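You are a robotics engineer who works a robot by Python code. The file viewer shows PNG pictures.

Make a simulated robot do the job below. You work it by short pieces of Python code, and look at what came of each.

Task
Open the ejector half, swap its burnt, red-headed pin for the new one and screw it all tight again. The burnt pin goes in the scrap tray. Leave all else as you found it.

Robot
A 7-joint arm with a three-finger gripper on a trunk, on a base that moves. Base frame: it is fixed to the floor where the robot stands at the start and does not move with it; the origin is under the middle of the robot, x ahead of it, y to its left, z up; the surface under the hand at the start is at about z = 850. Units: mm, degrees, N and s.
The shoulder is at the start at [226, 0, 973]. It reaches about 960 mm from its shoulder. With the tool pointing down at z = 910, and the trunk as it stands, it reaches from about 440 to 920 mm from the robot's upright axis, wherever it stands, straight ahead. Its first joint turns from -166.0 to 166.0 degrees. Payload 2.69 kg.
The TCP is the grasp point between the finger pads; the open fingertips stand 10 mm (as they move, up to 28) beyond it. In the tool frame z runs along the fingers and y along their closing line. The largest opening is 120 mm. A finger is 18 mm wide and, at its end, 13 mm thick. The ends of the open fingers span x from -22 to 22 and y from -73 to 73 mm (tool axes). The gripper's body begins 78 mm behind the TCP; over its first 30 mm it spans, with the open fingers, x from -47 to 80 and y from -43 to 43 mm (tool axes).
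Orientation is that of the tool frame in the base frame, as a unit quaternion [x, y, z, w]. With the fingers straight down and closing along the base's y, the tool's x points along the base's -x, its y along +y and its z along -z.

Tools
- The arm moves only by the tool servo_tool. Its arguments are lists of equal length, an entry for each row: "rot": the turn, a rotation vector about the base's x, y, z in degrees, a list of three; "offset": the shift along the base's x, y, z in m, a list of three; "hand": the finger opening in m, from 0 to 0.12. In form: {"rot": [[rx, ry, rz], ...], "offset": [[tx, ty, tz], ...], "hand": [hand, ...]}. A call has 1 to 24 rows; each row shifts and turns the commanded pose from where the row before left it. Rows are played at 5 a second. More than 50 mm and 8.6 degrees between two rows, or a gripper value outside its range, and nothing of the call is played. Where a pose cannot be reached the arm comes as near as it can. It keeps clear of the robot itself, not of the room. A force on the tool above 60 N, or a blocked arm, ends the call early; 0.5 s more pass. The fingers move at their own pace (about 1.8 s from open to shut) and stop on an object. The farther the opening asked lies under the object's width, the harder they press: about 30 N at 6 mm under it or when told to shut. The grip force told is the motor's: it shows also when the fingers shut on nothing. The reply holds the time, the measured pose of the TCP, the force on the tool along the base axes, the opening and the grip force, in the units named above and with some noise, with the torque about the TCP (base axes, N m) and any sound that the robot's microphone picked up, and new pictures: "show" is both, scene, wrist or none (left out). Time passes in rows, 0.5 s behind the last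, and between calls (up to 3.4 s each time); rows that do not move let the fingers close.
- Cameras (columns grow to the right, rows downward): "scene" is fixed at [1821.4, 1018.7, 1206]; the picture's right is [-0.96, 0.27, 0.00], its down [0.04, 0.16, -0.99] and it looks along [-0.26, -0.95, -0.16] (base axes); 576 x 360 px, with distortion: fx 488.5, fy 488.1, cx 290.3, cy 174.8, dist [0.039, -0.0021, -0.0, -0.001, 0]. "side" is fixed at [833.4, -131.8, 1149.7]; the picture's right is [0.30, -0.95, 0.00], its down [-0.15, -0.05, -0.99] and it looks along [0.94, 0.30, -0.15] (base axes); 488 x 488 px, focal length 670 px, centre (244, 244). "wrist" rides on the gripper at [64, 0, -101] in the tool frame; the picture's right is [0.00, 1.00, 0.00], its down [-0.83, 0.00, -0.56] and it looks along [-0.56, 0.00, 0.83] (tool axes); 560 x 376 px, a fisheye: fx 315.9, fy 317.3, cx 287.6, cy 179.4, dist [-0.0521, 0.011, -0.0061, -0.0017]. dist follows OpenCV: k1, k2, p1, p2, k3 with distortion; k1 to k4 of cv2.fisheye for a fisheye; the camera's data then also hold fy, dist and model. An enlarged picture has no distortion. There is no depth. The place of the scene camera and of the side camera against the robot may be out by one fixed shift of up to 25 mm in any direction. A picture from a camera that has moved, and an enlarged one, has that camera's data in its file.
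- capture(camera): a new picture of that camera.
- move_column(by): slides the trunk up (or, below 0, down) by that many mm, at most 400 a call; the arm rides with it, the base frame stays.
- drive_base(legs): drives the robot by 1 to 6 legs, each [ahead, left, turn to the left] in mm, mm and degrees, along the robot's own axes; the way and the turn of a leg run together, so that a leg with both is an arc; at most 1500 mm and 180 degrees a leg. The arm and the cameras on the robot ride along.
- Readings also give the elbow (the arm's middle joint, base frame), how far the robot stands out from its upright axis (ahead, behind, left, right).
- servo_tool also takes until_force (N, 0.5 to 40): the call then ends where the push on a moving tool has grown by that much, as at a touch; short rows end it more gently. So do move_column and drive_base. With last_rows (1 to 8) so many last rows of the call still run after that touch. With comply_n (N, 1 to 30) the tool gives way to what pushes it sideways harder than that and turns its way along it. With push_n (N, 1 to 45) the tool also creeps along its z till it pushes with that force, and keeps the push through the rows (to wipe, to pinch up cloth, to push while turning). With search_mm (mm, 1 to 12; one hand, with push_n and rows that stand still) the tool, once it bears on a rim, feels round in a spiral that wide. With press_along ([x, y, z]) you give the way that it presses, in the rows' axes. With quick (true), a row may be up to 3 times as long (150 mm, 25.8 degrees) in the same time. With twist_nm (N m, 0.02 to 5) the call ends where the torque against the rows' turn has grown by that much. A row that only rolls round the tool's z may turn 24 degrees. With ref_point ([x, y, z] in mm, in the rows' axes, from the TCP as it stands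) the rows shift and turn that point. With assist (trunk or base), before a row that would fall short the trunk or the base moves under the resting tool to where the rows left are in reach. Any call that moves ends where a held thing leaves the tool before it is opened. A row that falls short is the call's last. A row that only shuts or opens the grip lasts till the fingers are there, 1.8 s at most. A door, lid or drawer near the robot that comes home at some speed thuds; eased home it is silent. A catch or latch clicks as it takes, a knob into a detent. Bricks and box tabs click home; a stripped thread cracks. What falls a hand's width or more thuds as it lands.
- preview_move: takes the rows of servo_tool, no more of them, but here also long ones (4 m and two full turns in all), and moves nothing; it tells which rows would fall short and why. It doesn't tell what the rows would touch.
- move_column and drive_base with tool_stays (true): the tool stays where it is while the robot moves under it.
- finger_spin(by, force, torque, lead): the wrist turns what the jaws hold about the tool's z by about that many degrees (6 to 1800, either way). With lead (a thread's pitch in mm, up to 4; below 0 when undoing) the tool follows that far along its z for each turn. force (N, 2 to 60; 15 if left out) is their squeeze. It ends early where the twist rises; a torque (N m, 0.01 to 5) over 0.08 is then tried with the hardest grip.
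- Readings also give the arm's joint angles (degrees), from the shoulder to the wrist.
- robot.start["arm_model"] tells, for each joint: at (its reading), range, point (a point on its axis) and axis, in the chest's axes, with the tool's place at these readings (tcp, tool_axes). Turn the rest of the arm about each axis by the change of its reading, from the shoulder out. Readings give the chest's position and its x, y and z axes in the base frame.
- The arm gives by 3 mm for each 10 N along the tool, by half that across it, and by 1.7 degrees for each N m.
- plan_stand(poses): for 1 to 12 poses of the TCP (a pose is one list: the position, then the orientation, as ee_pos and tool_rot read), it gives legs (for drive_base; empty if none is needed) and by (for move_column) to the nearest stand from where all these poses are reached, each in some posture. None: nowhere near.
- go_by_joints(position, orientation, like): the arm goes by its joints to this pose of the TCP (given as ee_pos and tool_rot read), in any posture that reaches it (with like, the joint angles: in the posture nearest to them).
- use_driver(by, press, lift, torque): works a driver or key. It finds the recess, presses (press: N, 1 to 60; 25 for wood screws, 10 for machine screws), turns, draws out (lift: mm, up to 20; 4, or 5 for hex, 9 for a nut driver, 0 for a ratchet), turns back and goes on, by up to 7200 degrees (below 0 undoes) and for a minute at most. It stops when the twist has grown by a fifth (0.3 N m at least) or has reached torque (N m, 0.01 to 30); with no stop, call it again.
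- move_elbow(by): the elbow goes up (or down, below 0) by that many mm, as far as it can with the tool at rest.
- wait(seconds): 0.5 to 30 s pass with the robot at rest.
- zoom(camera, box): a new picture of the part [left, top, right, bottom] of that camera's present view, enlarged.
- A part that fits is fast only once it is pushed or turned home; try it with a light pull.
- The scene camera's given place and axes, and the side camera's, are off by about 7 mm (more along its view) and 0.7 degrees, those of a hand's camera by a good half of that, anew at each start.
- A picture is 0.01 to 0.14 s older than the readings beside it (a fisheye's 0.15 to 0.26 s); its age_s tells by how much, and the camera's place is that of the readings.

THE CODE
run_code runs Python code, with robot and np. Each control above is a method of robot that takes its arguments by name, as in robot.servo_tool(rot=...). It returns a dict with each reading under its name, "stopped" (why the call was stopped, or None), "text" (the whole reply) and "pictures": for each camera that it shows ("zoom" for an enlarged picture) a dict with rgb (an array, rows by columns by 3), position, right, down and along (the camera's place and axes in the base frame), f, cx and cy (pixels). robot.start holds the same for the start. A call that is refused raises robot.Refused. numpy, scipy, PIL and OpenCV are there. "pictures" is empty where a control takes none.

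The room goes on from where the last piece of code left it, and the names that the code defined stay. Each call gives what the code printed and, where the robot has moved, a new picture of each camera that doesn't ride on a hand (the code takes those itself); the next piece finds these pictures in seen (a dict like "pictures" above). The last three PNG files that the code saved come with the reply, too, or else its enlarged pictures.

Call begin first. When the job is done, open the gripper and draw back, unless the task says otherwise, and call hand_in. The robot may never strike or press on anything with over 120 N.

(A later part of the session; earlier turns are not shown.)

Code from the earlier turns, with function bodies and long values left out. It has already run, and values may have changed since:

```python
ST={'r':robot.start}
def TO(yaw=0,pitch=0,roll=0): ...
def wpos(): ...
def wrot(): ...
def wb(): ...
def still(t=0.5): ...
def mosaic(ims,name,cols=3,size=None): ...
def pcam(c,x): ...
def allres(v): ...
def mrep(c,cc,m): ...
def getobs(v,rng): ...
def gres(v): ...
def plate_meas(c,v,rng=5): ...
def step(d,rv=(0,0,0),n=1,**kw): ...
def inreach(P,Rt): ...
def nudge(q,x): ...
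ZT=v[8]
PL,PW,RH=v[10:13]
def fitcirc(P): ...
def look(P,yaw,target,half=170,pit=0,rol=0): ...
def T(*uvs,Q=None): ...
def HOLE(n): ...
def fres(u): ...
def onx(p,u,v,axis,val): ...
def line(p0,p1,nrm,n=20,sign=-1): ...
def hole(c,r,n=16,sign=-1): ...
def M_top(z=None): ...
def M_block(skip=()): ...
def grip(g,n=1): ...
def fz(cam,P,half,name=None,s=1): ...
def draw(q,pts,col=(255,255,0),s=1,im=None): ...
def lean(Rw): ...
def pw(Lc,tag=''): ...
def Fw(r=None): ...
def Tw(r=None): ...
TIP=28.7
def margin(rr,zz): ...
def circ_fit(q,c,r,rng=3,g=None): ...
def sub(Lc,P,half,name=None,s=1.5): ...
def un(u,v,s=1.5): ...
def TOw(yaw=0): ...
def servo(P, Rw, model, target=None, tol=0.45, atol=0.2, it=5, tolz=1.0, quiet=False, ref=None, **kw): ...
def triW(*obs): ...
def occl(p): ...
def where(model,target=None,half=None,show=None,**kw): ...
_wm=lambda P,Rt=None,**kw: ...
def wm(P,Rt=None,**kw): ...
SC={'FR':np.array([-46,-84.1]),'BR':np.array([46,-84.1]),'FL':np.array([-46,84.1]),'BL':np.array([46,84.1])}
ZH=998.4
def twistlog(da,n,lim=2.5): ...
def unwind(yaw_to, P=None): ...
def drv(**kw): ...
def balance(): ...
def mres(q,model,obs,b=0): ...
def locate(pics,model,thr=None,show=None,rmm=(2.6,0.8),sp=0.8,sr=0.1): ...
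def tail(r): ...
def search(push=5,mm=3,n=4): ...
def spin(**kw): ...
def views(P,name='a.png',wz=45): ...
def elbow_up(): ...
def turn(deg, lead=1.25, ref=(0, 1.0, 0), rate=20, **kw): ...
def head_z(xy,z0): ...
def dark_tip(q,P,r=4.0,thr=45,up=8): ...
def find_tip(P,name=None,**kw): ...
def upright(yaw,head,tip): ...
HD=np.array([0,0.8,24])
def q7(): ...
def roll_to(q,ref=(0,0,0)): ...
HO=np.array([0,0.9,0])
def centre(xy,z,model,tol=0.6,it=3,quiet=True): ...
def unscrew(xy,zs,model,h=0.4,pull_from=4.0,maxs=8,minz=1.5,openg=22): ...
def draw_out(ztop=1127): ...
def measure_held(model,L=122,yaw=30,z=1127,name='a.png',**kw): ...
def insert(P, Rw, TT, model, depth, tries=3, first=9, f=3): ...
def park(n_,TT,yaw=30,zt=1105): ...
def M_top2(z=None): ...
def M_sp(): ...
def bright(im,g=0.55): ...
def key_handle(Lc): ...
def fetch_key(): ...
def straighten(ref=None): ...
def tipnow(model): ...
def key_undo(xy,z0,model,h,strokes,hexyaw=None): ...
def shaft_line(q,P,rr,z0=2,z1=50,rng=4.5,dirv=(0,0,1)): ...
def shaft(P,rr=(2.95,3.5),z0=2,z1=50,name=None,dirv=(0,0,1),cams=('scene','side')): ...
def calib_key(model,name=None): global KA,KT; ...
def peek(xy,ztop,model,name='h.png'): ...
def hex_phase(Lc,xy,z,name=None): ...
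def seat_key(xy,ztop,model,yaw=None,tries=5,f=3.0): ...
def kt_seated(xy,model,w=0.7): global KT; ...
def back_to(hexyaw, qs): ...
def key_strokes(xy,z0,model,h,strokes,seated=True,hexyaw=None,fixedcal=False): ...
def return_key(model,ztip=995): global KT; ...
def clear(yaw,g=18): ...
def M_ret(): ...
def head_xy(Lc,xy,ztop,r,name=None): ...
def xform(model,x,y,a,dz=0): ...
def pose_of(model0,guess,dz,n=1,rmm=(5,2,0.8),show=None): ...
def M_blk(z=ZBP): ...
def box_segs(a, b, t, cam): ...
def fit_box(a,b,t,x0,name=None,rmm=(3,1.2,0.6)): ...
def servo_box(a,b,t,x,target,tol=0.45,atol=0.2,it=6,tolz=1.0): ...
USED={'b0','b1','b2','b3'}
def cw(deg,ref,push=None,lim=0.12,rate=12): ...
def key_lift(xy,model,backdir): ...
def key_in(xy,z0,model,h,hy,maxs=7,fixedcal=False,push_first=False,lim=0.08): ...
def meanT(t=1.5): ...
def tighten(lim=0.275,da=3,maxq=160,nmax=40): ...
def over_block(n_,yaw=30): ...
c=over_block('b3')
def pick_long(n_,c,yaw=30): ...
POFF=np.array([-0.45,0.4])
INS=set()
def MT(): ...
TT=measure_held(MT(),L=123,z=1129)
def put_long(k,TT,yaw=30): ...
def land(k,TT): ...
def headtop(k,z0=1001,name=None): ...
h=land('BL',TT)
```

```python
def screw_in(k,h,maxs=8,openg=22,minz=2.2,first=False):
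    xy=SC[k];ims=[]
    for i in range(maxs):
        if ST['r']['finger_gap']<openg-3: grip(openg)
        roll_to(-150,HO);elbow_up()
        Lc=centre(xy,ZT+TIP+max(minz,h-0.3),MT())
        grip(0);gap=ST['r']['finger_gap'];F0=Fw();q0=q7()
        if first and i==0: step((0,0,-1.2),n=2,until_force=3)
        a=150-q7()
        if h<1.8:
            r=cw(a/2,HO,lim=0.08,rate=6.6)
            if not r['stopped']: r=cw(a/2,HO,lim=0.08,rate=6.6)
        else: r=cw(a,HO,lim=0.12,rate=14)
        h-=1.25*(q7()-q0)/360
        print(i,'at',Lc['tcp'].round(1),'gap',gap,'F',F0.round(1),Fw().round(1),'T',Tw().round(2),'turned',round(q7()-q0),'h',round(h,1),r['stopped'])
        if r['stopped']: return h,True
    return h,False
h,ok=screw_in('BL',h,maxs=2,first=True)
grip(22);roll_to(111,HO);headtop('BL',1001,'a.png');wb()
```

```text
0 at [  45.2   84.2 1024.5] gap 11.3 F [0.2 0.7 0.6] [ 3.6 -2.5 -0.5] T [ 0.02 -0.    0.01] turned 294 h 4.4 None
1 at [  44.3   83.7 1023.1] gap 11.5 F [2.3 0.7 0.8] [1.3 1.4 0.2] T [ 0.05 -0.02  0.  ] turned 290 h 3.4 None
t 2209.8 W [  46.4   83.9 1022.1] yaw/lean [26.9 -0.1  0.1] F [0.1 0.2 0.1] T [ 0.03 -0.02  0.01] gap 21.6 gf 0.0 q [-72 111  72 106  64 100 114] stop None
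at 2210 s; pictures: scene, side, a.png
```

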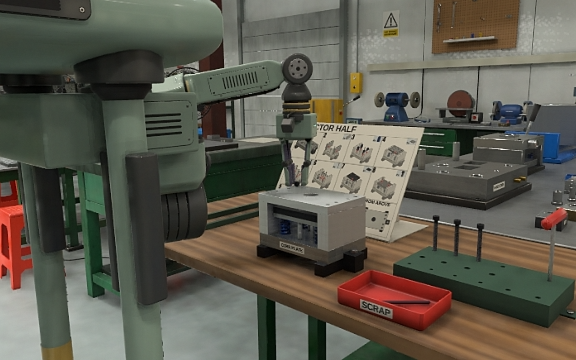

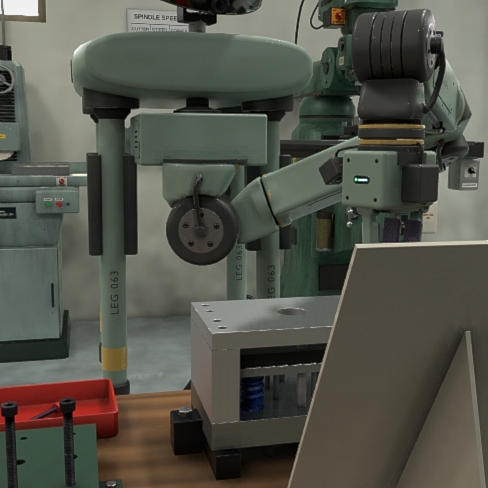

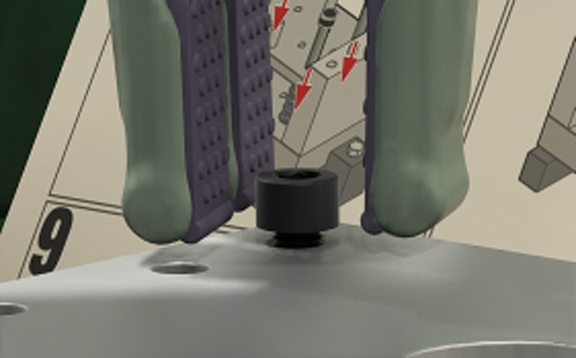

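```python
h,ok=screw_in('BL',h-0.3,maxs=5);print(h,ok);print(meanT())
grip(22);roll_to(111,HO);headtop('BL',1001,'a.png');wb()
```

```text
0 at [  45.6   83.4 1021.3] gap 11.9 F [ 0.9 -0.2  0.2] [-1.5  0.3  0.2] T [ 0.05 -0.01 -0.01] turned 293 h 2.0 None
1 at [  45.6   84.  1020.5] gap 11.6 F [-0.3  1.3 -0.4] [-3.8  2.   0.2] T [0.04 0.02 0.  ] turned 295 h 1.0 None
2 at [  44.8   83.6 1020.6] gap 10.5 F [0.5 2.  0. ] [0.2 0.2 0.5] T [ 0.01  0.02 -0.02] turned 249 h 0.2 stopped in row 17: the torque grew by the amount asked; the commanded pose is now the measured one
0.15344035620319607 True
-0.013333333333333334
t 2254.8 W [  45.5   83.4 1020.9] yaw/lean [28.5 -0.  -0.1] F [-0.8 -0.3 -0.9] T [-0.01  0.02  0.02] gap 21.3 gf 0.1 q [-71 107  69 106  67 104 110] stop None
at 2255 s; pictures: scene, side, a.png
```

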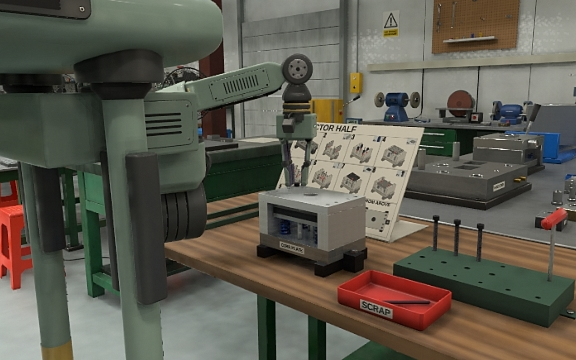

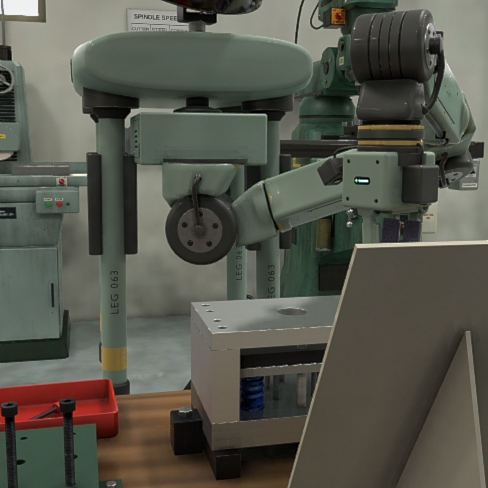

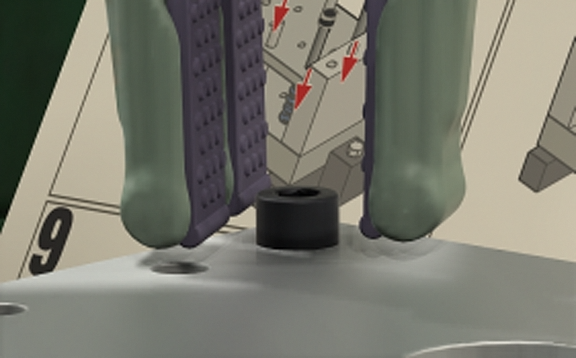

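```python
def leave_mould():
    r=step((0,0,30),n=5,until_force=5);assert not r['stopped'];step((0,0,40),n=2);still()
leave_mould()
c=over_block('b2');assert np.hypot(*(c-HOLE('b2')[:2]))<3.5
pick_long('b2',c);TT=measure_held(MT(),L=123,z=1130)
ok=put_long('FL',TT);print(ok)
if ok:
    h=land('FL',TT);print('h',h);grip(22);still();headtop('FL',1001,'b.png')
wb()
```

```text
true [  99.05 -325.83 1013.06] [30.09 -0.41  0.27] read [  99.7 -325.5 1012.2] fit 128 128 0.03
head [ 119.68 -317.77] off [-0.42 -0.47] 0.02
servo it5 err [ 0.21 -0.51  0.02] true [ 119.91 -318.04  978.98] [30.09 -0.07 -0.11] read [ 121.  -317.7  980.5] fit 102 102 0.02
t 2275.8 W [ 121.1 -317.6  980.3] yaw/lean [30.1 -0.  -0.1] F [-0.1 -0.1  0.1] T [-0.01 -0.    0.01] gap 11.6 gf 29.6 q [-10 109  86  78  72  98  80] stop None
 true [ -42.39  -85.08 1131.27] [29.75  0.04 -0.08] read [ -42.8  -85.  1131.9] fit 110 118 0.07
tip [ -43.13  -84.35 1008.  ] [0.06, 0.06] widths 6.6 6.3
TT [  0.27   0.81 123.27]
try 0 tip-P [ 2.1  1.  -6.3] stopped False F [-0.6  0.4  0.3]
tip-P [  0.5   0.3 -25. ] stopped False F [-0.3  0.2  0.2] T [-0.01 -0.01 -0.01]
tip-P [  0.4  -0.4 -55.6] stopped False F [ 0.7 -0.2 -0.7] T [-0.    0.04  0.01]
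tip-P [ -0.2   0.4 -81.6] stopped False F [-0.7  0.2 -1.3] T [-0.02 -0.01  0.06]
True
tip depth 89.7 stopped True F [ 0.3  0.9 -1.3] tcp [ -46.    83.1 1023.9]
h 5.316079839902841
t 2303.1 W [ -46.2   84.5 1024.7] yaw/lean [29.9 -0.4 -0.6] F [0.6 0.2 1.2] T [-0.01 -0.02  0.01] gap 21.7 gf 0.0 q [-84 108  62 122  60 103 104] stop None
at 2303 s; pictures: scene, side, h.png, a.png, b.png
```

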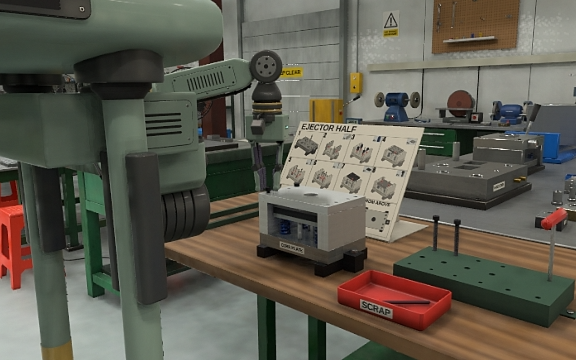

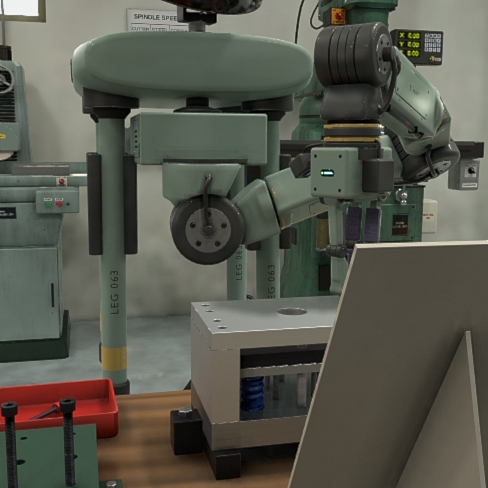

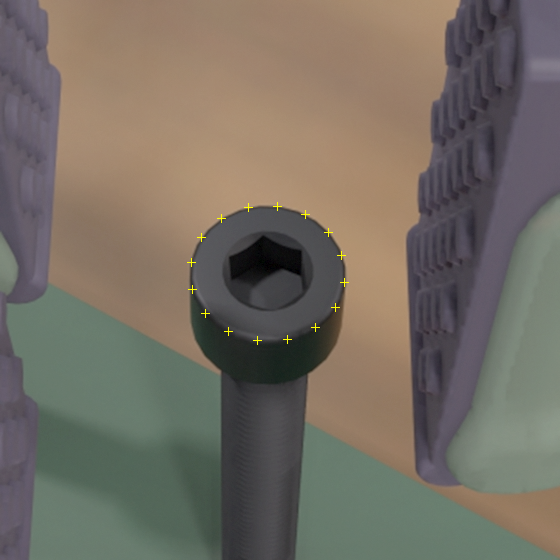

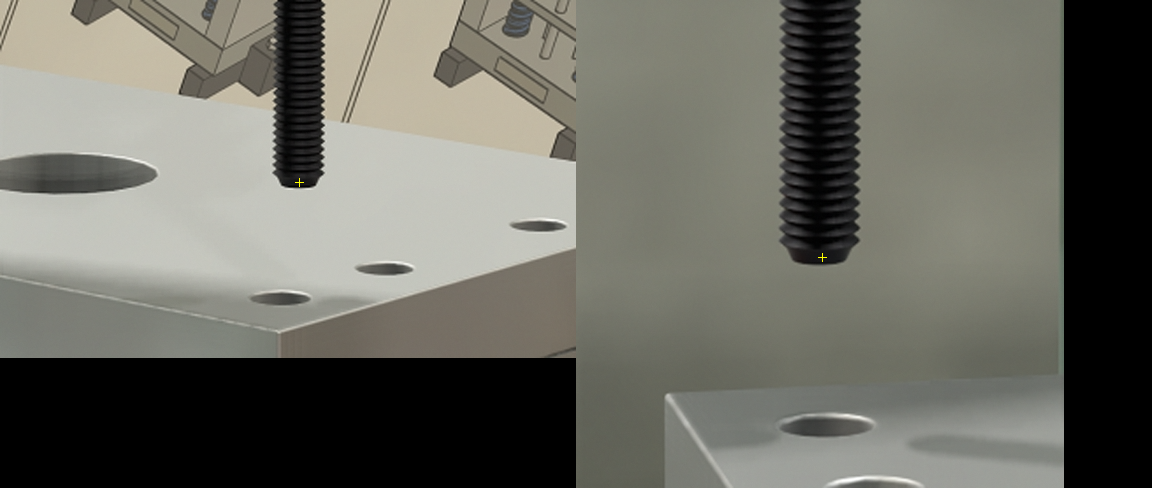

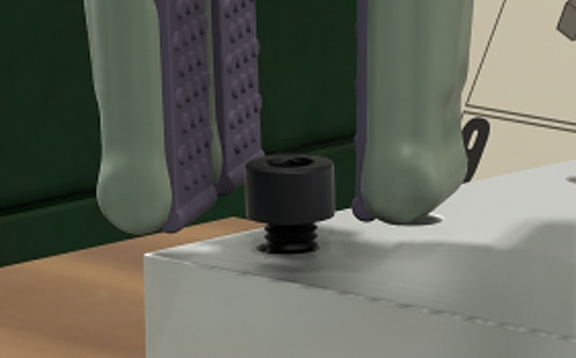

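```python
h,ok=screw_in('FL',h-0.2,maxs=6,first=True);print(h,ok)
grip(22);roll_to(104,HO);headtop('FL',1001,'a.png');wb()
```

```text
0 at [ -46.9   84.1 1024.3] gap 11.2 F [-0.3  0.1 -0.1] [-3.2 -2.4  4.2] T [-0.02  0.04  0.02] turned 293 h 4.1 None
1 at [ -46.5   84.4 1022.8] gap 11.3 F [-0.4 -0.   0.3] [-0.7 -0.3  0.1] T [-0.01  0.05 -0.03] turned 291 h 3.1 None
2 at [ -46.6   84.  1022.3] gap 11.7 F [-0.3  0.2  0.1] [ 2.4 -0.9  3.7] T [-0.   -0.04  0.04] turned 291 h 2.1 None
3 at [ -46.6   84.1 1020.9] gap 11.3 F [ 0.1 -0.9 -0.3] [-1.2 -0.4 -3.2] T [ 0.01 -0.01 -0.04] turned 292 h 1.1 None
4 at [ -47.    84.1 1021.1] gap 9.7 F [-0.2 -0.3  1.7] [-0.3  0.5  0.3] T [-0.    0.04 -0.03] turned 238 h 0.2 stopped in row 15: the torque grew by the amount asked; the commanded pose is now the measured one
0.2351770621250624 True
t 2375.6 W [ -44.7   82.6 1024.6] yaw/lean [30.6  0.   0. ] F [ 0.6  0.7 -0.8] T [ 0.01  0.   -0.01] gap 21.7 gf 0.1 q [-84 107  62 122  60 103 104] stop None
at 2376 s; pictures: scene, side, a.png
```

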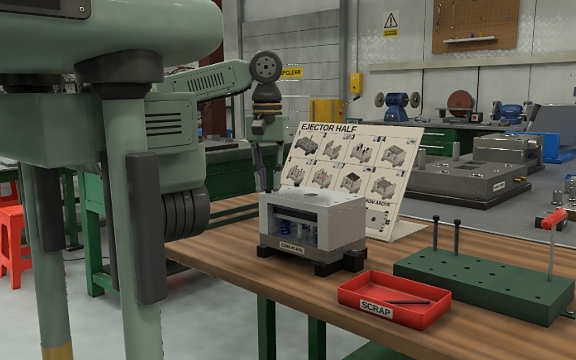

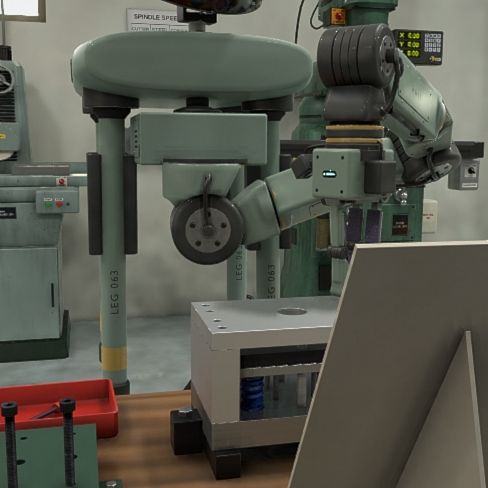

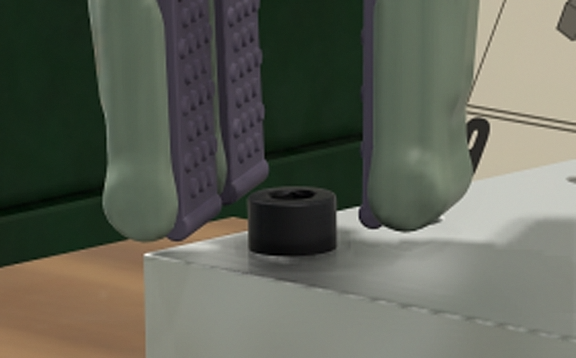

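```python
leave_mould()
c=over_block('b1');assert np.hypot(*(c-HOLE('b1')[:2]))<3.5
pick_long('b1',c);TT=measure_held(MT(),L=123,z=1130)
ok=put_long('BR',TT);print(ok)
if ok:
    h=land('BR',TT);print('h',h);grip(22);still();headtop('BR',1001,'b.png')
wb()
```

```text
true [ 101.24 -281.55 1012.71] [29.81  0.19  0.18] read [ 102.5 -280.6 1013. ] fit 122 122 0.03
head [ 119.57 -272.8 ] off [-0.53 -0.4 ] 0.01
servo it2 err [-0.38  0.23 -0.52] true [ 120.39 -273.82  979.52] [29.8  -0.23 -0.17] read [ 121.2 -274.4  978.5] fit 96 96 0.02
t 2393.6 W [ 121.2 -274.5  978.7] yaw/lean [29.8 -0.2  0. ] F [-0.5  0.3  0. ] T [-0.04 -0.   -0.01] gap 10.1 gf 30.0 q [-17 109  85  84  71  97  82] stop None
 true [ -49.13  -84.12 1131.84] [29.93 -0.06  0.09] read [ -48.1  -83.6 1131.9] fit 100 107 0.05
tip [ -47.88  -83.53 1006.3 ] [0.01, 0.01] widths 6.6 6.4
TT [ -1.38   0.13 125.54]
try 0 tip-P [ 1.7  2.4 -9.6] stopped False F [-1.  -1.4 -0.4]
tip-P [ -0.5  -0.1 -24.2] stopped False F [ 0.1  0.8 -0.6] T [-0.02 -0.01  0.02]
tip-P [  1.   -0.9 -55.5] stopped False F [ 0.6 -0.6 -0.2] T [ 0.05 -0.04 -0.04]
tip-P [ -0.9   0.4 -82.7] stopped False F [-0.2  0.  -0.2] T [0.02 0.01 0.02]
True
tip depth 86.4 stopped True F [ 0.7 -0.2 -0.2] tcp [  45.5  -83.8 1029.5]
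h 8.61044831111542
t 2419.9 W [  48.2  -83.3 1029.8] yaw/lean [29.8  0.9 -0.1] F [0.3 0.7 0.1] T [0.04 0.   0.04] gap 21.8 gf 0.0 q [-51 113  72 107  62 100  88] stop None
at 2420 s; pictures: scene, side, h.png, a.png, b.png
```

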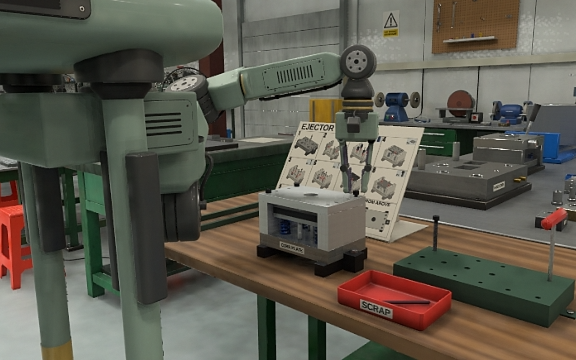

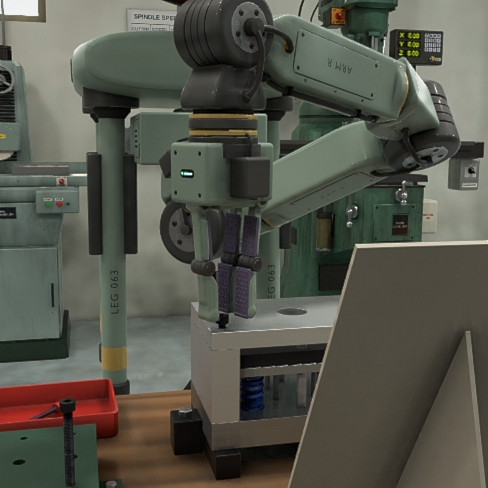

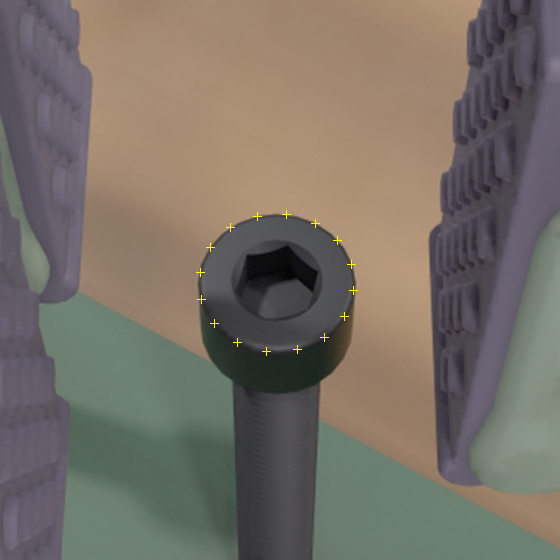

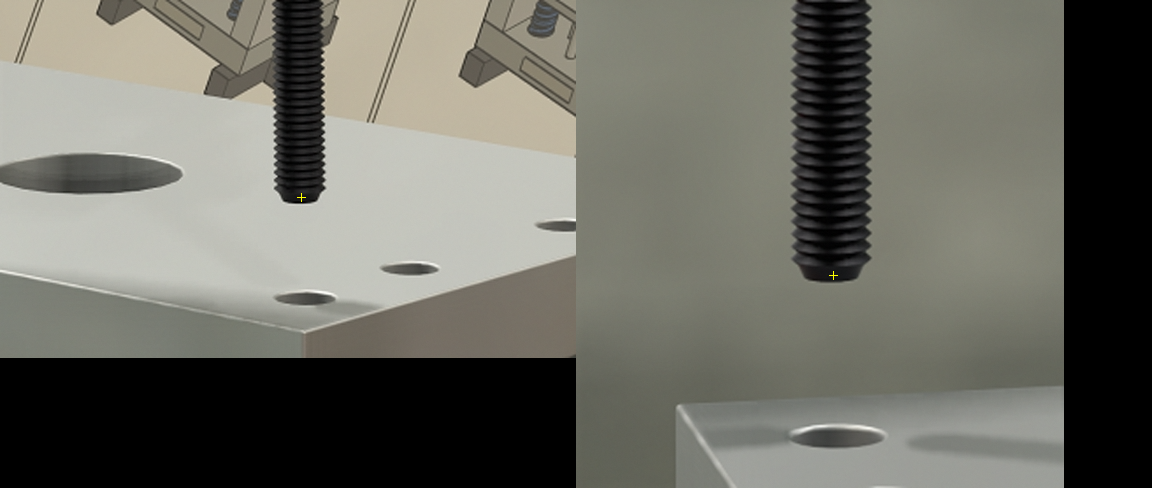

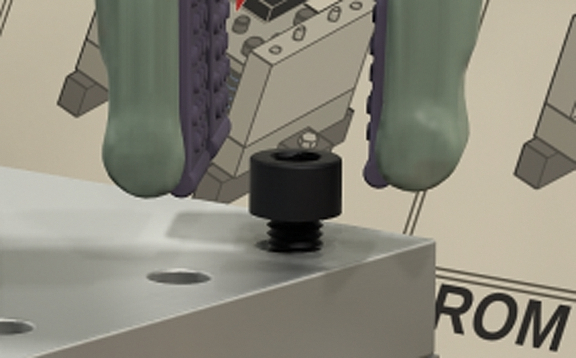

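```python
h,ok=screw_in('BR',5.1,maxs=6,first=True);print(h,ok)
grip(22);roll_to(88,HO);headtop('BR',1001,'a.png');wb()
```

```text
0 at [  44.9  -84.4 1024.7] gap 10.3 F [ 1.   1.4 -0.6] [-0.1  0.5  0.7] T [-0.01 -0.   -0.02] turned 295 h 4.1 None
1 at [  45.1  -84.4 1023.1] gap 12.0 F [ 1.7  0.6 -0.7] [2.8 5.1 0.7] T [ 0.05 -0.05  0.02] turned 290 h 3.1 None
2 at [  44.9  -84.9 1021.8] gap 12.0 F [1.2 1.6 0.1] [ 1.8  1.7 -0.3] T [ 0.02 -0.02  0.05] turned 290 h 2.1 None
3 at [  45.1  -84.7 1022.7] gap 11.7 F [0.  0.6 0. ] [ 2.   2.8 -0.4] T [0.01 0.01 0.01] turned 290 h 1.1 None
4 at [  44.5  -84.1 1021.8] gap 10.9 F [ 1.8  0.2 -0.6] [-0.1 -1.  -0.3] T [ 0.02  0.03 -0.01] turned 253 h 0.2 stopped in row 18: the torque grew by the amount asked; the commanded pose is now the measured one
0.1770833333333326 True
t 2496.5 W [  45.8  -85.4 1023.5] yaw/lean [27.4  0.   0. ] F [ 0.5 -0.1  0.2] T [-0.03 -0.03 -0.03] gap 21.9 gf 0.0 q [-50 110  70 108  64 102  89] stop None
at 2496 s; pictures: scene, side, a.png
```

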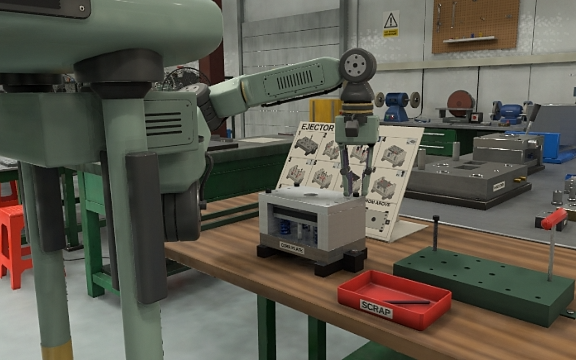

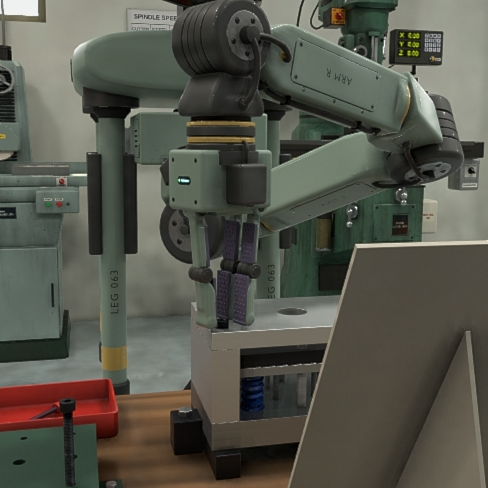

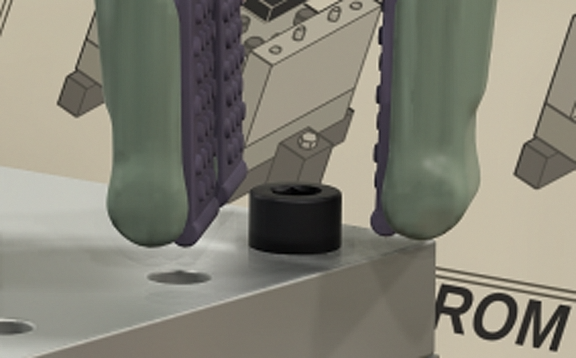

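```python
leave_mould()
c=over_block('b0');assert np.hypot(*(c-HOLE('b0')[:2]))<3.5
pick_long('b0',c);TT=measure_held(MT(),L=123,z=1131)
ok=put_long('FR',TT);print(ok)
if ok:
    h=land('FR',TT);print('h',h)
    if h>6: h=land('FR',TT);print('h',h)
    grip(22);still();headtop('FR',1001,'b.png')
wb()
```

```text
true [ 101.75 -236.75 1014.01] [30.1   0.32  0.27] read [ 101.4 -236.6 1013.4] fit 108 108 0.02
head [ 120.9  -227.83] off [ 0.8  -0.33] 0.01
servo it1 err [-0.24  0.27  0.5 ] true [ 121.58 -228.88  978.5 ] [29.85  0.13 -0.06] read [ 122.1 -228.8  976.7] fit 84 84 0.02
t 2513.0 W [ 122.2 -228.7  976.6] yaw/lean [29.8  0.1 -0.1] F [-0.5  0.2  0. ] T [-0.02 -0.01  0.  ] gap 11.1 gf 29.6 q [-24 108  82  88  72  98  84] stop None
 true [ -45.03  -87.75 1130.92] [30.49 -0.18  0.04] read [ -44.4  -88.2 1129.7] fit 89 92 0.06
tip [ -45.12  -86.44 1008.12] [0.01, 0.01] widths 6.6 6.4
TT [ -0.3    1.44 122.8 ]
try 0 tip-P [-0.9  0.4 -7. ] stopped False F [ 0.  -0.9  0. ]
tip-P [ -0.1  -0.4 -25.1] stopped False F [ 0.1 -0.3 -0.3] T [-0.02 -0.01  0.03]
tip-P [  0.3  -0.7 -55. ] stopped False F [-0.5 -0.  -0.7] T [0.   0.02 0.02]
tip-P [  0.    1.3 -82.6] stopped False F [-0.6 -0.9  0.1] T [-0.05 -0.01  0.01]
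True
tip depth 89.4 stopped True F [ 0.7 -1.9 -0.4] tcp [ -45.5  -85.  1023.7]
h 5.594312926658517
t 2542.9 W [ -45.1  -83.2 1025.5] yaw/lean [29.8  0.1  0.6] F [ 0.6 -0.4  0.1] T [-0.01  0.04  0.01] gap 22.1 gf 0.1 q [-58 109  62 124  57 101  77] stop None
at 2543 s; pictures: scene, side, h.png, a.png, b.png
```

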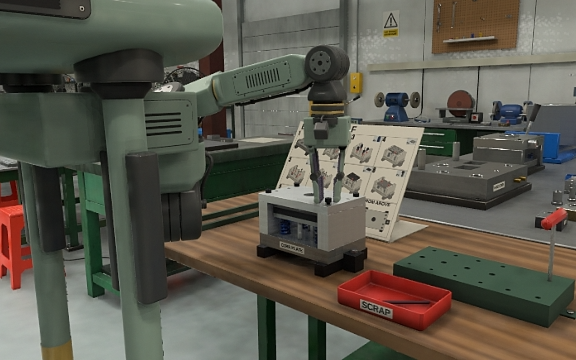

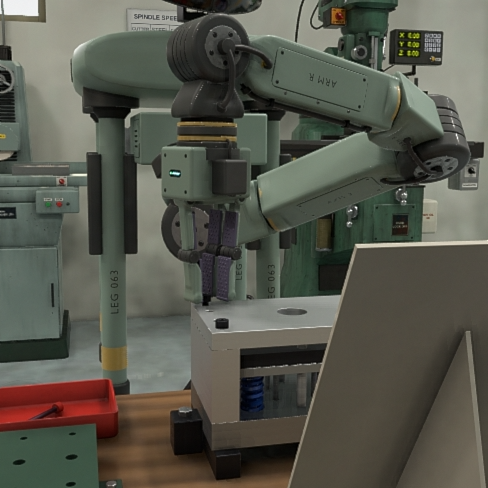

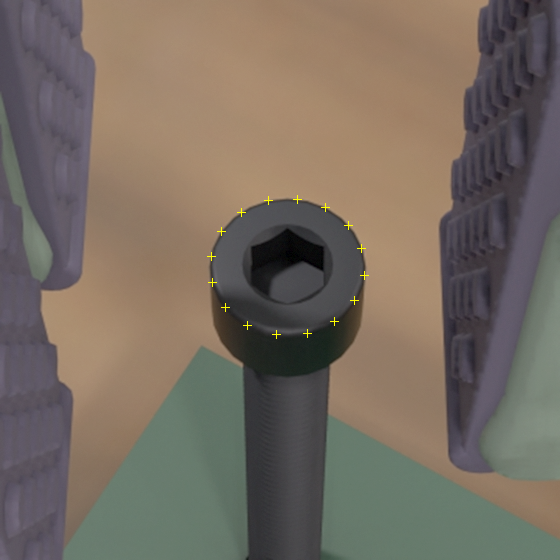

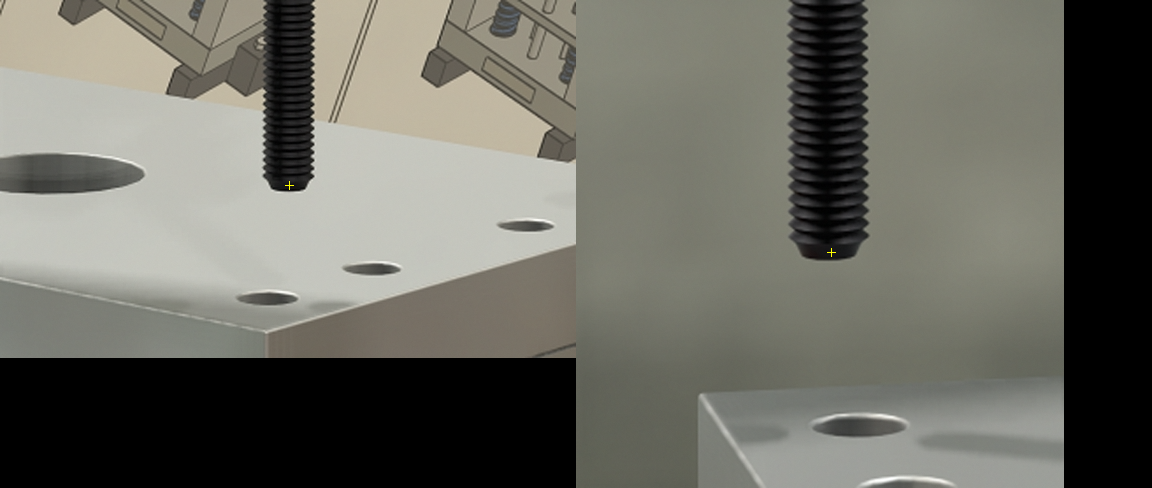

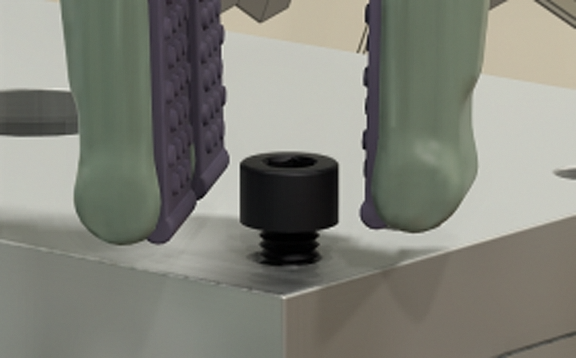

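```python
h,ok=screw_in('FR',5.1,maxs=6,first=True);print(h,ok)
grip(22);roll_to(77,HO);headtop('FR',1001,'a.png');wb()
```

```text
0 at [ -47.3  -84.  1023.8] gap 11.5 F [1.  0.5 0.2] [-0.4  1.7 -0.4] T [ 0.05 -0.01  0.02] turned 291 h 4.1 None
1 at [ -46.3  -83.8 1022.7] gap 11.3 F [ 1.9 -0.8 -0.2] [-0.5 -4.6  0.4] T [0.   0.02 0.02] turned 288 h 3.1 None
2 at [ -46.9  -83.5 1021.9] gap 11.2 F [ 2.1 -0.2 -0.1] [-0.4  5.   0.1] T [ 0.16 -0.02  0.  ] turned 289 h 2.1 None
3 at [ -46.8  -83.8 1021.4] gap 11.7 F [0.9 0.4 0.2] [ 2.3 -1.4  0.5] T [-0.04 -0.07  0.03] turned 291 h 1.1 None
4 at [ -47.1  -83.5 1021.8] gap 11.3 F [ 2.5 -1.2  0.4] [-1.9  0.6 -0.2] T [0.03 0.03 0.01] turned 287 h 0.1 None
5 at [ -47.   -84.3 1021.2] gap 11.7 F [ 2.1 -0.6  0.2] [-0.2  0.6  0.4] T [-0.01 -0.   -0.04] turned 270 h -0.9 stopped in row 21: the torque grew by the amount asked; the commanded pose is now the measured one
-0.8590277777777788 True
t 2632.3 W [ -46.4  -86.7 1023.1] yaw/lean [27.4  0.3 -0. ] F [-0.2 -0.2 -0.2] T [-0.01  0.02  0.01] gap 22.2 gf 0.0 q [-60 113  64 124  56  97  81] stop None
at 2632 s; pictures: scene, side, a.png
```

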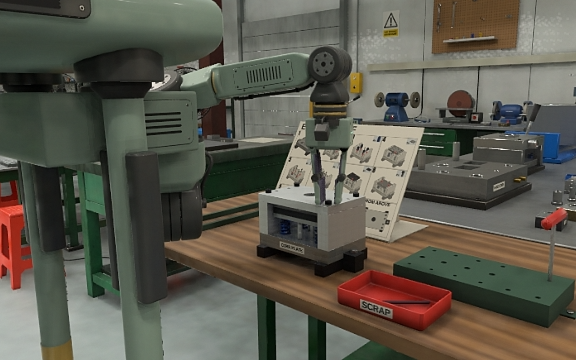

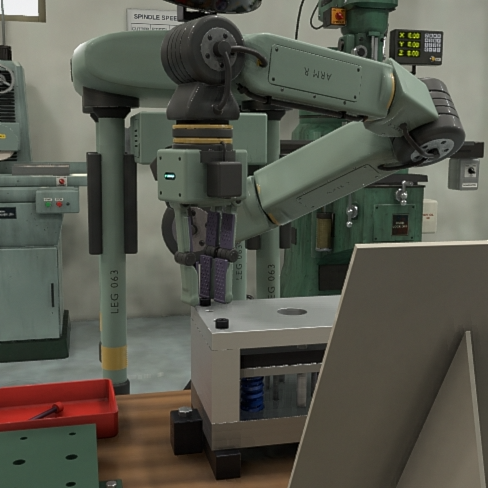

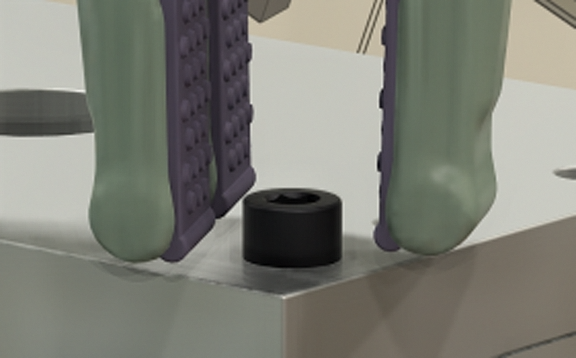

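```python
r=step((0,0,30),n=5,until_force=5);still()
HY={};ims=[]
for k in ['FR','BR','BL','FL']:
    xy=SC[k];wm([xy[0]+14,xy[1],1055],TO(0),hand=0.05);Lc=where(MT())
    b_,im=hex_phase(Lc,xy,ZH);HY[k]=b_[1];ims.append(im);print(k,np.round(b_,2),Lc['n'])
mosaic(ims,'h.png',4)
x=fit_box(PW/2,PL/2,16.8,[0,0,ZT,0,0,0]);wb()
```

```text
FR [0.66 2.94] 122
BR [ 0.58 44.41] 115
BL [ 0.48 39.18] 117
FL [ 0.52 44.5 ] 141
box [ -0.95   0.32 990.33   0.06   0.13  -0.18] inl 173 224
t 2641.4 W [ -34.1   82.7 1055.5] yaw/lean [-0.  -0.2  0.1] F [ 0.3 -0.2  0.5] T [-0.03 -0.01  0.  ] gap 49.6 gf 0.3 q [-80 107  59 117  59 108 134] stop None
at 2641 s; pictures: scene, side, h.png
```

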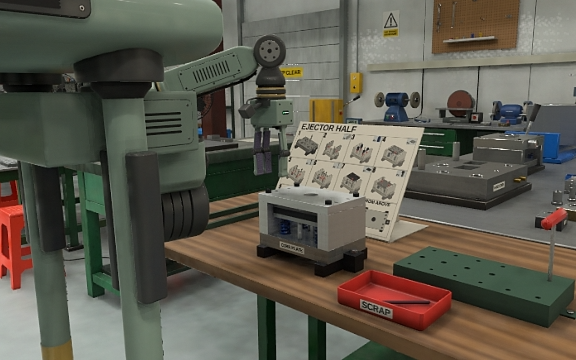

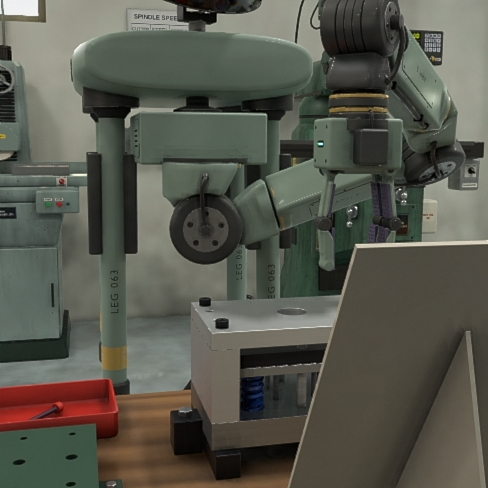

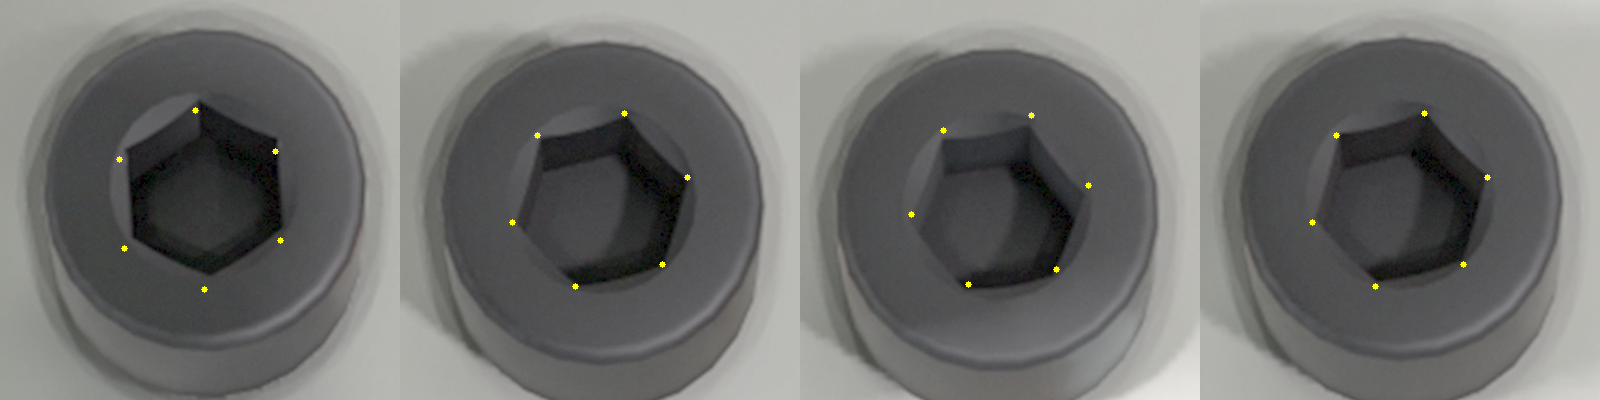

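```python
wm([-30,-60,1085],TO(0))
fetch_key();KT=np.array([0,0,135.55])
wm([-10,-180,1146],TO(0));wm([-20,-60,1145],TO(0));elbow_up();wb()
calib_key(MT());calib_key(MT(),'k.png');wb()
```

```text
true [  31.03 -445.12 1072.76] [-0.08 -0.04  0.14] read [  32.6 -446.  1072.3] fit 172 172 0.03
handle [ 102.359 -445.457] -0.245178734013825
servo it3 err [ 0.1  -0.33 -0.83] true [ 102.26 -445.13  992.83] [-0.06 -0.05  0.23] read [ 102.7 -445.6  992.7] fit 192 192 0.04
t 2656.0 W [ 104.3 -445.1  992.6] yaw/lean [-0.2 -0.1  0. ] F [ 0.3 -0.3  0. ] T [0.02 0.01 0.02] gap 15.2 gf 30.0 q [ 11 108  88  58  75 101 110] stop None
 true [ 103.05 -444.41  992.8 ] [-0.05 -0.04  0.21] read [ 104.3 -445.1  992.6] fit 192 192 0.04
t 2667.3 W [ -21.2  -56.7 1147.3] yaw/lean [-0.  -0.1 -0.1] F [-0.2  0.6 -1. ] T [ 0.   -0.01  0.02] gap 15.2 gf 29.4 q [-59 120  55 105  50 111 118] stop None
KT [ -2.    -0.04 135.55] axis [-0.031 -0.003  1.   ] [3.35, 3.3] fit 162 168 yaw -0.0
KT [ -2.    -0.04 135.55] axis [-0.031 -0.003  1.   ] [3.35, 3.25] fit 164 168 yaw -0.0
t 2667.3 W [ -21.2  -56.7 1147.3] yaw/lean [-0.  -0.1 -0.1] F [-0.2  0.6 -1. ] T [ 0.   -0.01  0.02] gap 15.2 gf 29.4 q [-59 120  55 105  50 111 118] stop None
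at 2667 s; pictures: scene, side, k.png
```

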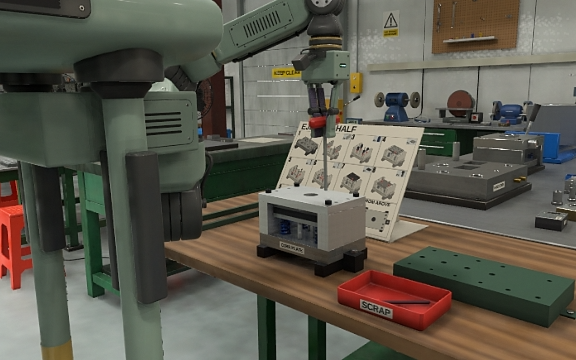

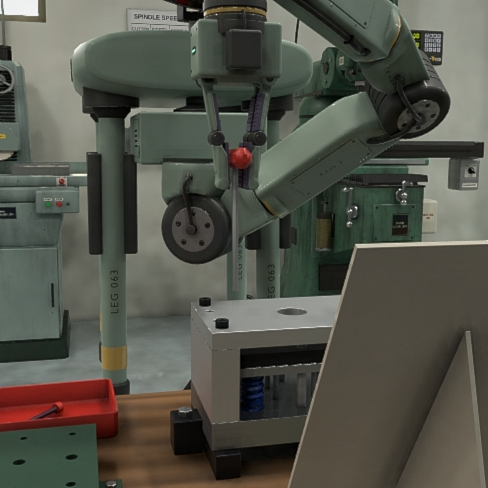

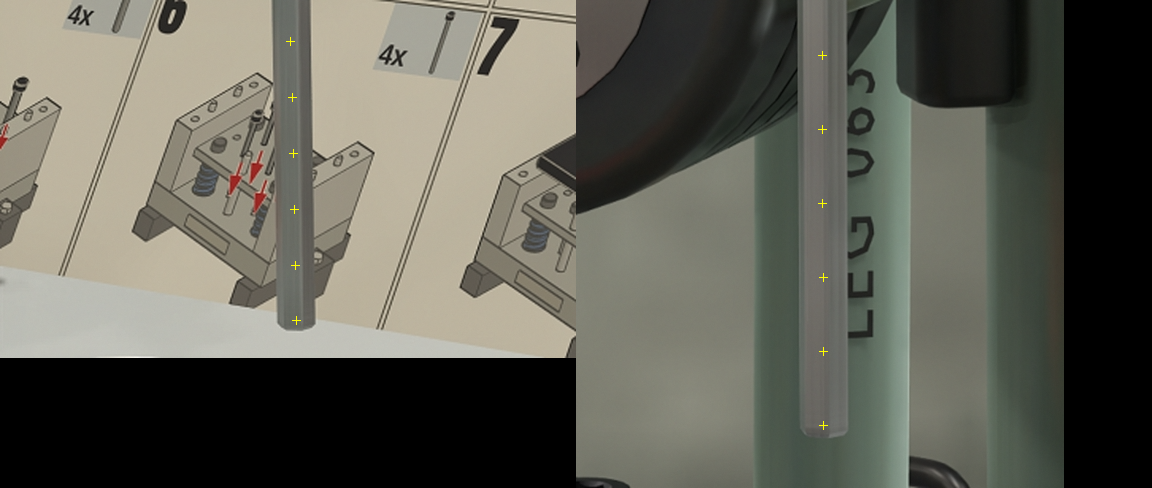

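```python
KT[2]=136.4
SCX={k:SC[k]+POFF for k in SC};SCX['FR']=SCX['FR']+[0.4,-0.2];SCX['BR']+=[-0.1,-0.1];SCX['BL']+=[-0.25,0.1];SCX['FL']+=[0,-0.1]
def key_to(k,qs=10):
    y=wrot()[0];wm([-20,-60,1144],TO(y));y=back_to(HY[k],qs);elbow_up();calib_key(MT())
    p=np.array([*SCX[k],ZH+7])-TOw(y).apply(KT);wm(p,TO(y));elbow_up();wb()
    d,tp=seat_key(SCX[k],ZH,MT(),y);print('seated',round(d,1),tp.round(1));wb()
key_to('FR')
print(tighten(0.275,da=4));wb();print(tipnow(MT())[0])
```

```text
KT [ -2.83  -0.22 136.4 ] axis [-0.029 -0.003  1.   ] [3.3, 3.35] fit 101 103 yaw 123.0
t 2671.7 W [ -43.3  -85.9 1140.1] yaw/lean [122.9  -0.2  -0.1] F [-0.7 -0.3 -0.9] T [0.   0.02 0.04] gap 15.2 gf 29.5 q [-58 121  54 109  47 108 -11] stop None
seated 4.4 [-46.2 -84.  994. ]
t 2678.6 W [ -46.  -87. 1129.] yaw/lean [122.9   0.1   0.2] F [ 0.  -0.4  3.5] T [ 0.06 -0.01 -0.02] gap 15.2 gf 29.8 q [-58 120  55 110  48 107 -11] stop None
(-8.0, -0.0, 2.5) (-4.9, 0.033, 2.9) (-1.8, 0.063, 3.3) (1.2, 0.05, 2.9) (4.4, 0.067, 3.6) (7.9, 0.11, 3.4) (11.2, 0.097, 3.2) (13.8, 0.147, 3.2) (17.2, 0.173, 3.5) (20.3, 0.183, 3.5) (24.3, 0.16, 3.9) (28.1, 0.18, 0.2) (32.5, 0.233, 2.9) (36.6, 0.253, 2.4) (40.4, 0.29, 3.5) [1.6 3.8 3.5] None
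True
t 2709.9 W [ -47.8  -85.7 1130.4] yaw/lean [63.7 -0.2 -0.3] F [1.6 3.8 3.5] T [ 0.07 -0.06  0.27] gap 15.2 gf 29.9 q [-51 112  50 111  52 115  40] stop None
[-45.953 -83.701 994.14 ]
at 2710 s; pictures: scene, side, 4885_zoom.png, 4889_zoom.png, 4951_zoom.png
```

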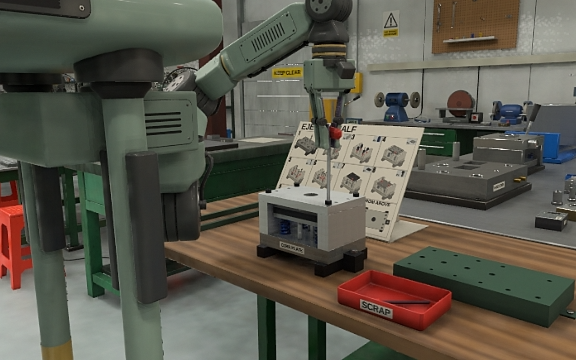

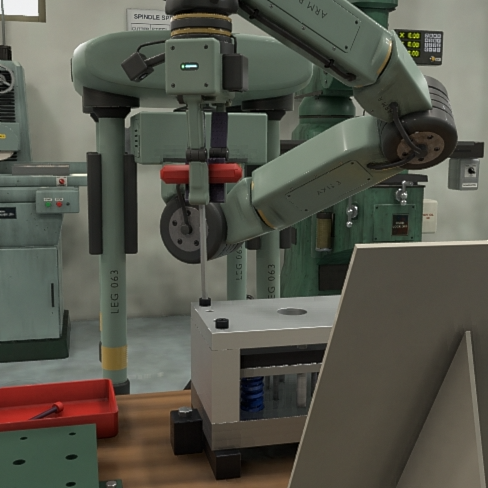

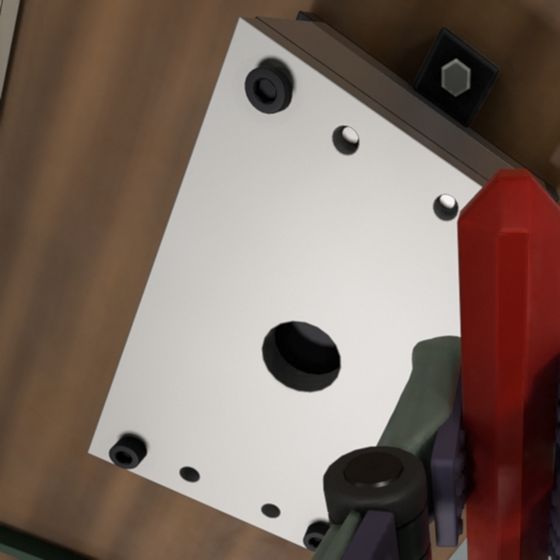

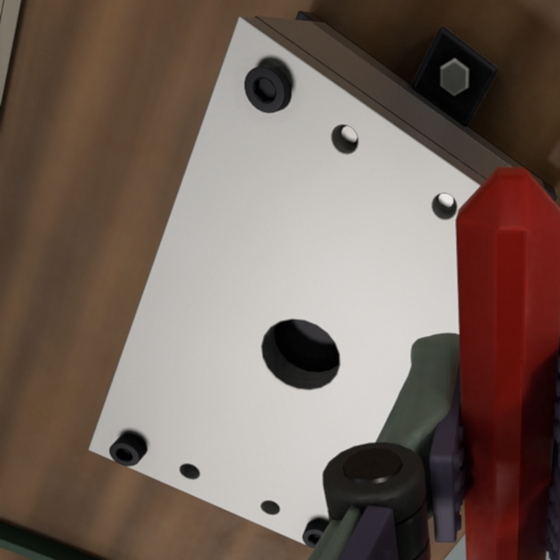

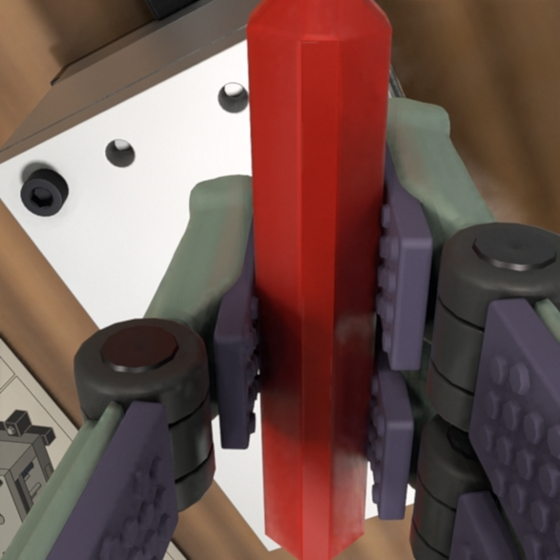

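```python
def key_off(k):
    HY[k]=key_lift(SCX[k],MT(),1)%60
    d=1144-wpos()[2]
    if d>1: step((0,0,d),n=2);still()
    wb()
key_off('FR')
key_to('BL',qs=20)
print(tighten(0.275,da=4));wb();print(tipnow(MT())[0])
```

```text
t 2714.1 W [ -45.7  -85.9 1145.3] yaw/lean [67.3  0.1  0. ] F [-0.1 -0.2 -0.8] T [-0.    0.01 -0.02] gap 15.2 gf 30.0 q [-52 114  50 108  50 115  39] stop None
KT [ -3.05  -0.58 136.4 ] axis [-0.03  -0.002  1.   ] [3.0, 3.2] fit 72 74 yaw 99.0
t 2719.7 W [  43.2   82.2 1138.3] yaw/lean [99.1  0.   0. ] F [-0.1 -0.3 -0.3] T [-0.01  0.04 -0.02] gap 15.2 gf 29.8 q [-70 120  64  93  57 110  45] stop None
   on top -0.4 [ 0.1 -0.4] [ 1.  -0.  -0.9]
seated 4.5 [ 45.6  84.6 993.9]
t 2736.2 W [  46.3   82.9 1129.6] yaw/lean [99.   0.1  0.2] F [ 0.4 -0.6  3. ] T [-0.01  0.02  0.  ] gap 15.2 gf 30.2 q [-70 119  65  93  57 110  45] stop None
(48.8, 0.033, 5.8) (52.2, 0.023, 4.2) (55.7, 0.05, 2.6) (59.1, 0.09, 3.6) (62.7, 0.097, 5.9) (66.7, 0.107, 4.9) (70.3, 0.1, 5.0) (73.7, 0.167, 5.2) (77.1, 0.183, 3.5) (81.4, 0.16, 2.4) (85.4, 0.2, 3.1) (89.8, 0.22, 2.9) (93.0, 0.247, 3.0) (97.6, 0.29, 2.7) [ 1.2 -0.9  2.7] None
True
t 2765.2 W [  43.9   84.7 1132. ] yaw/lean [43.4 -0.   0.5] F [ 1.2 -0.9  2.7] T [-0.2   0.07  0.31] gap 15.2 gf 30.5 q [-67 113  60  94  62 115  98] stop None
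[ 46.171  84.74  994.077]
at 2765 s; pictures: scene, side, 5027_zoom.png, 5085_zoom.png, 5086_zoom.png
```

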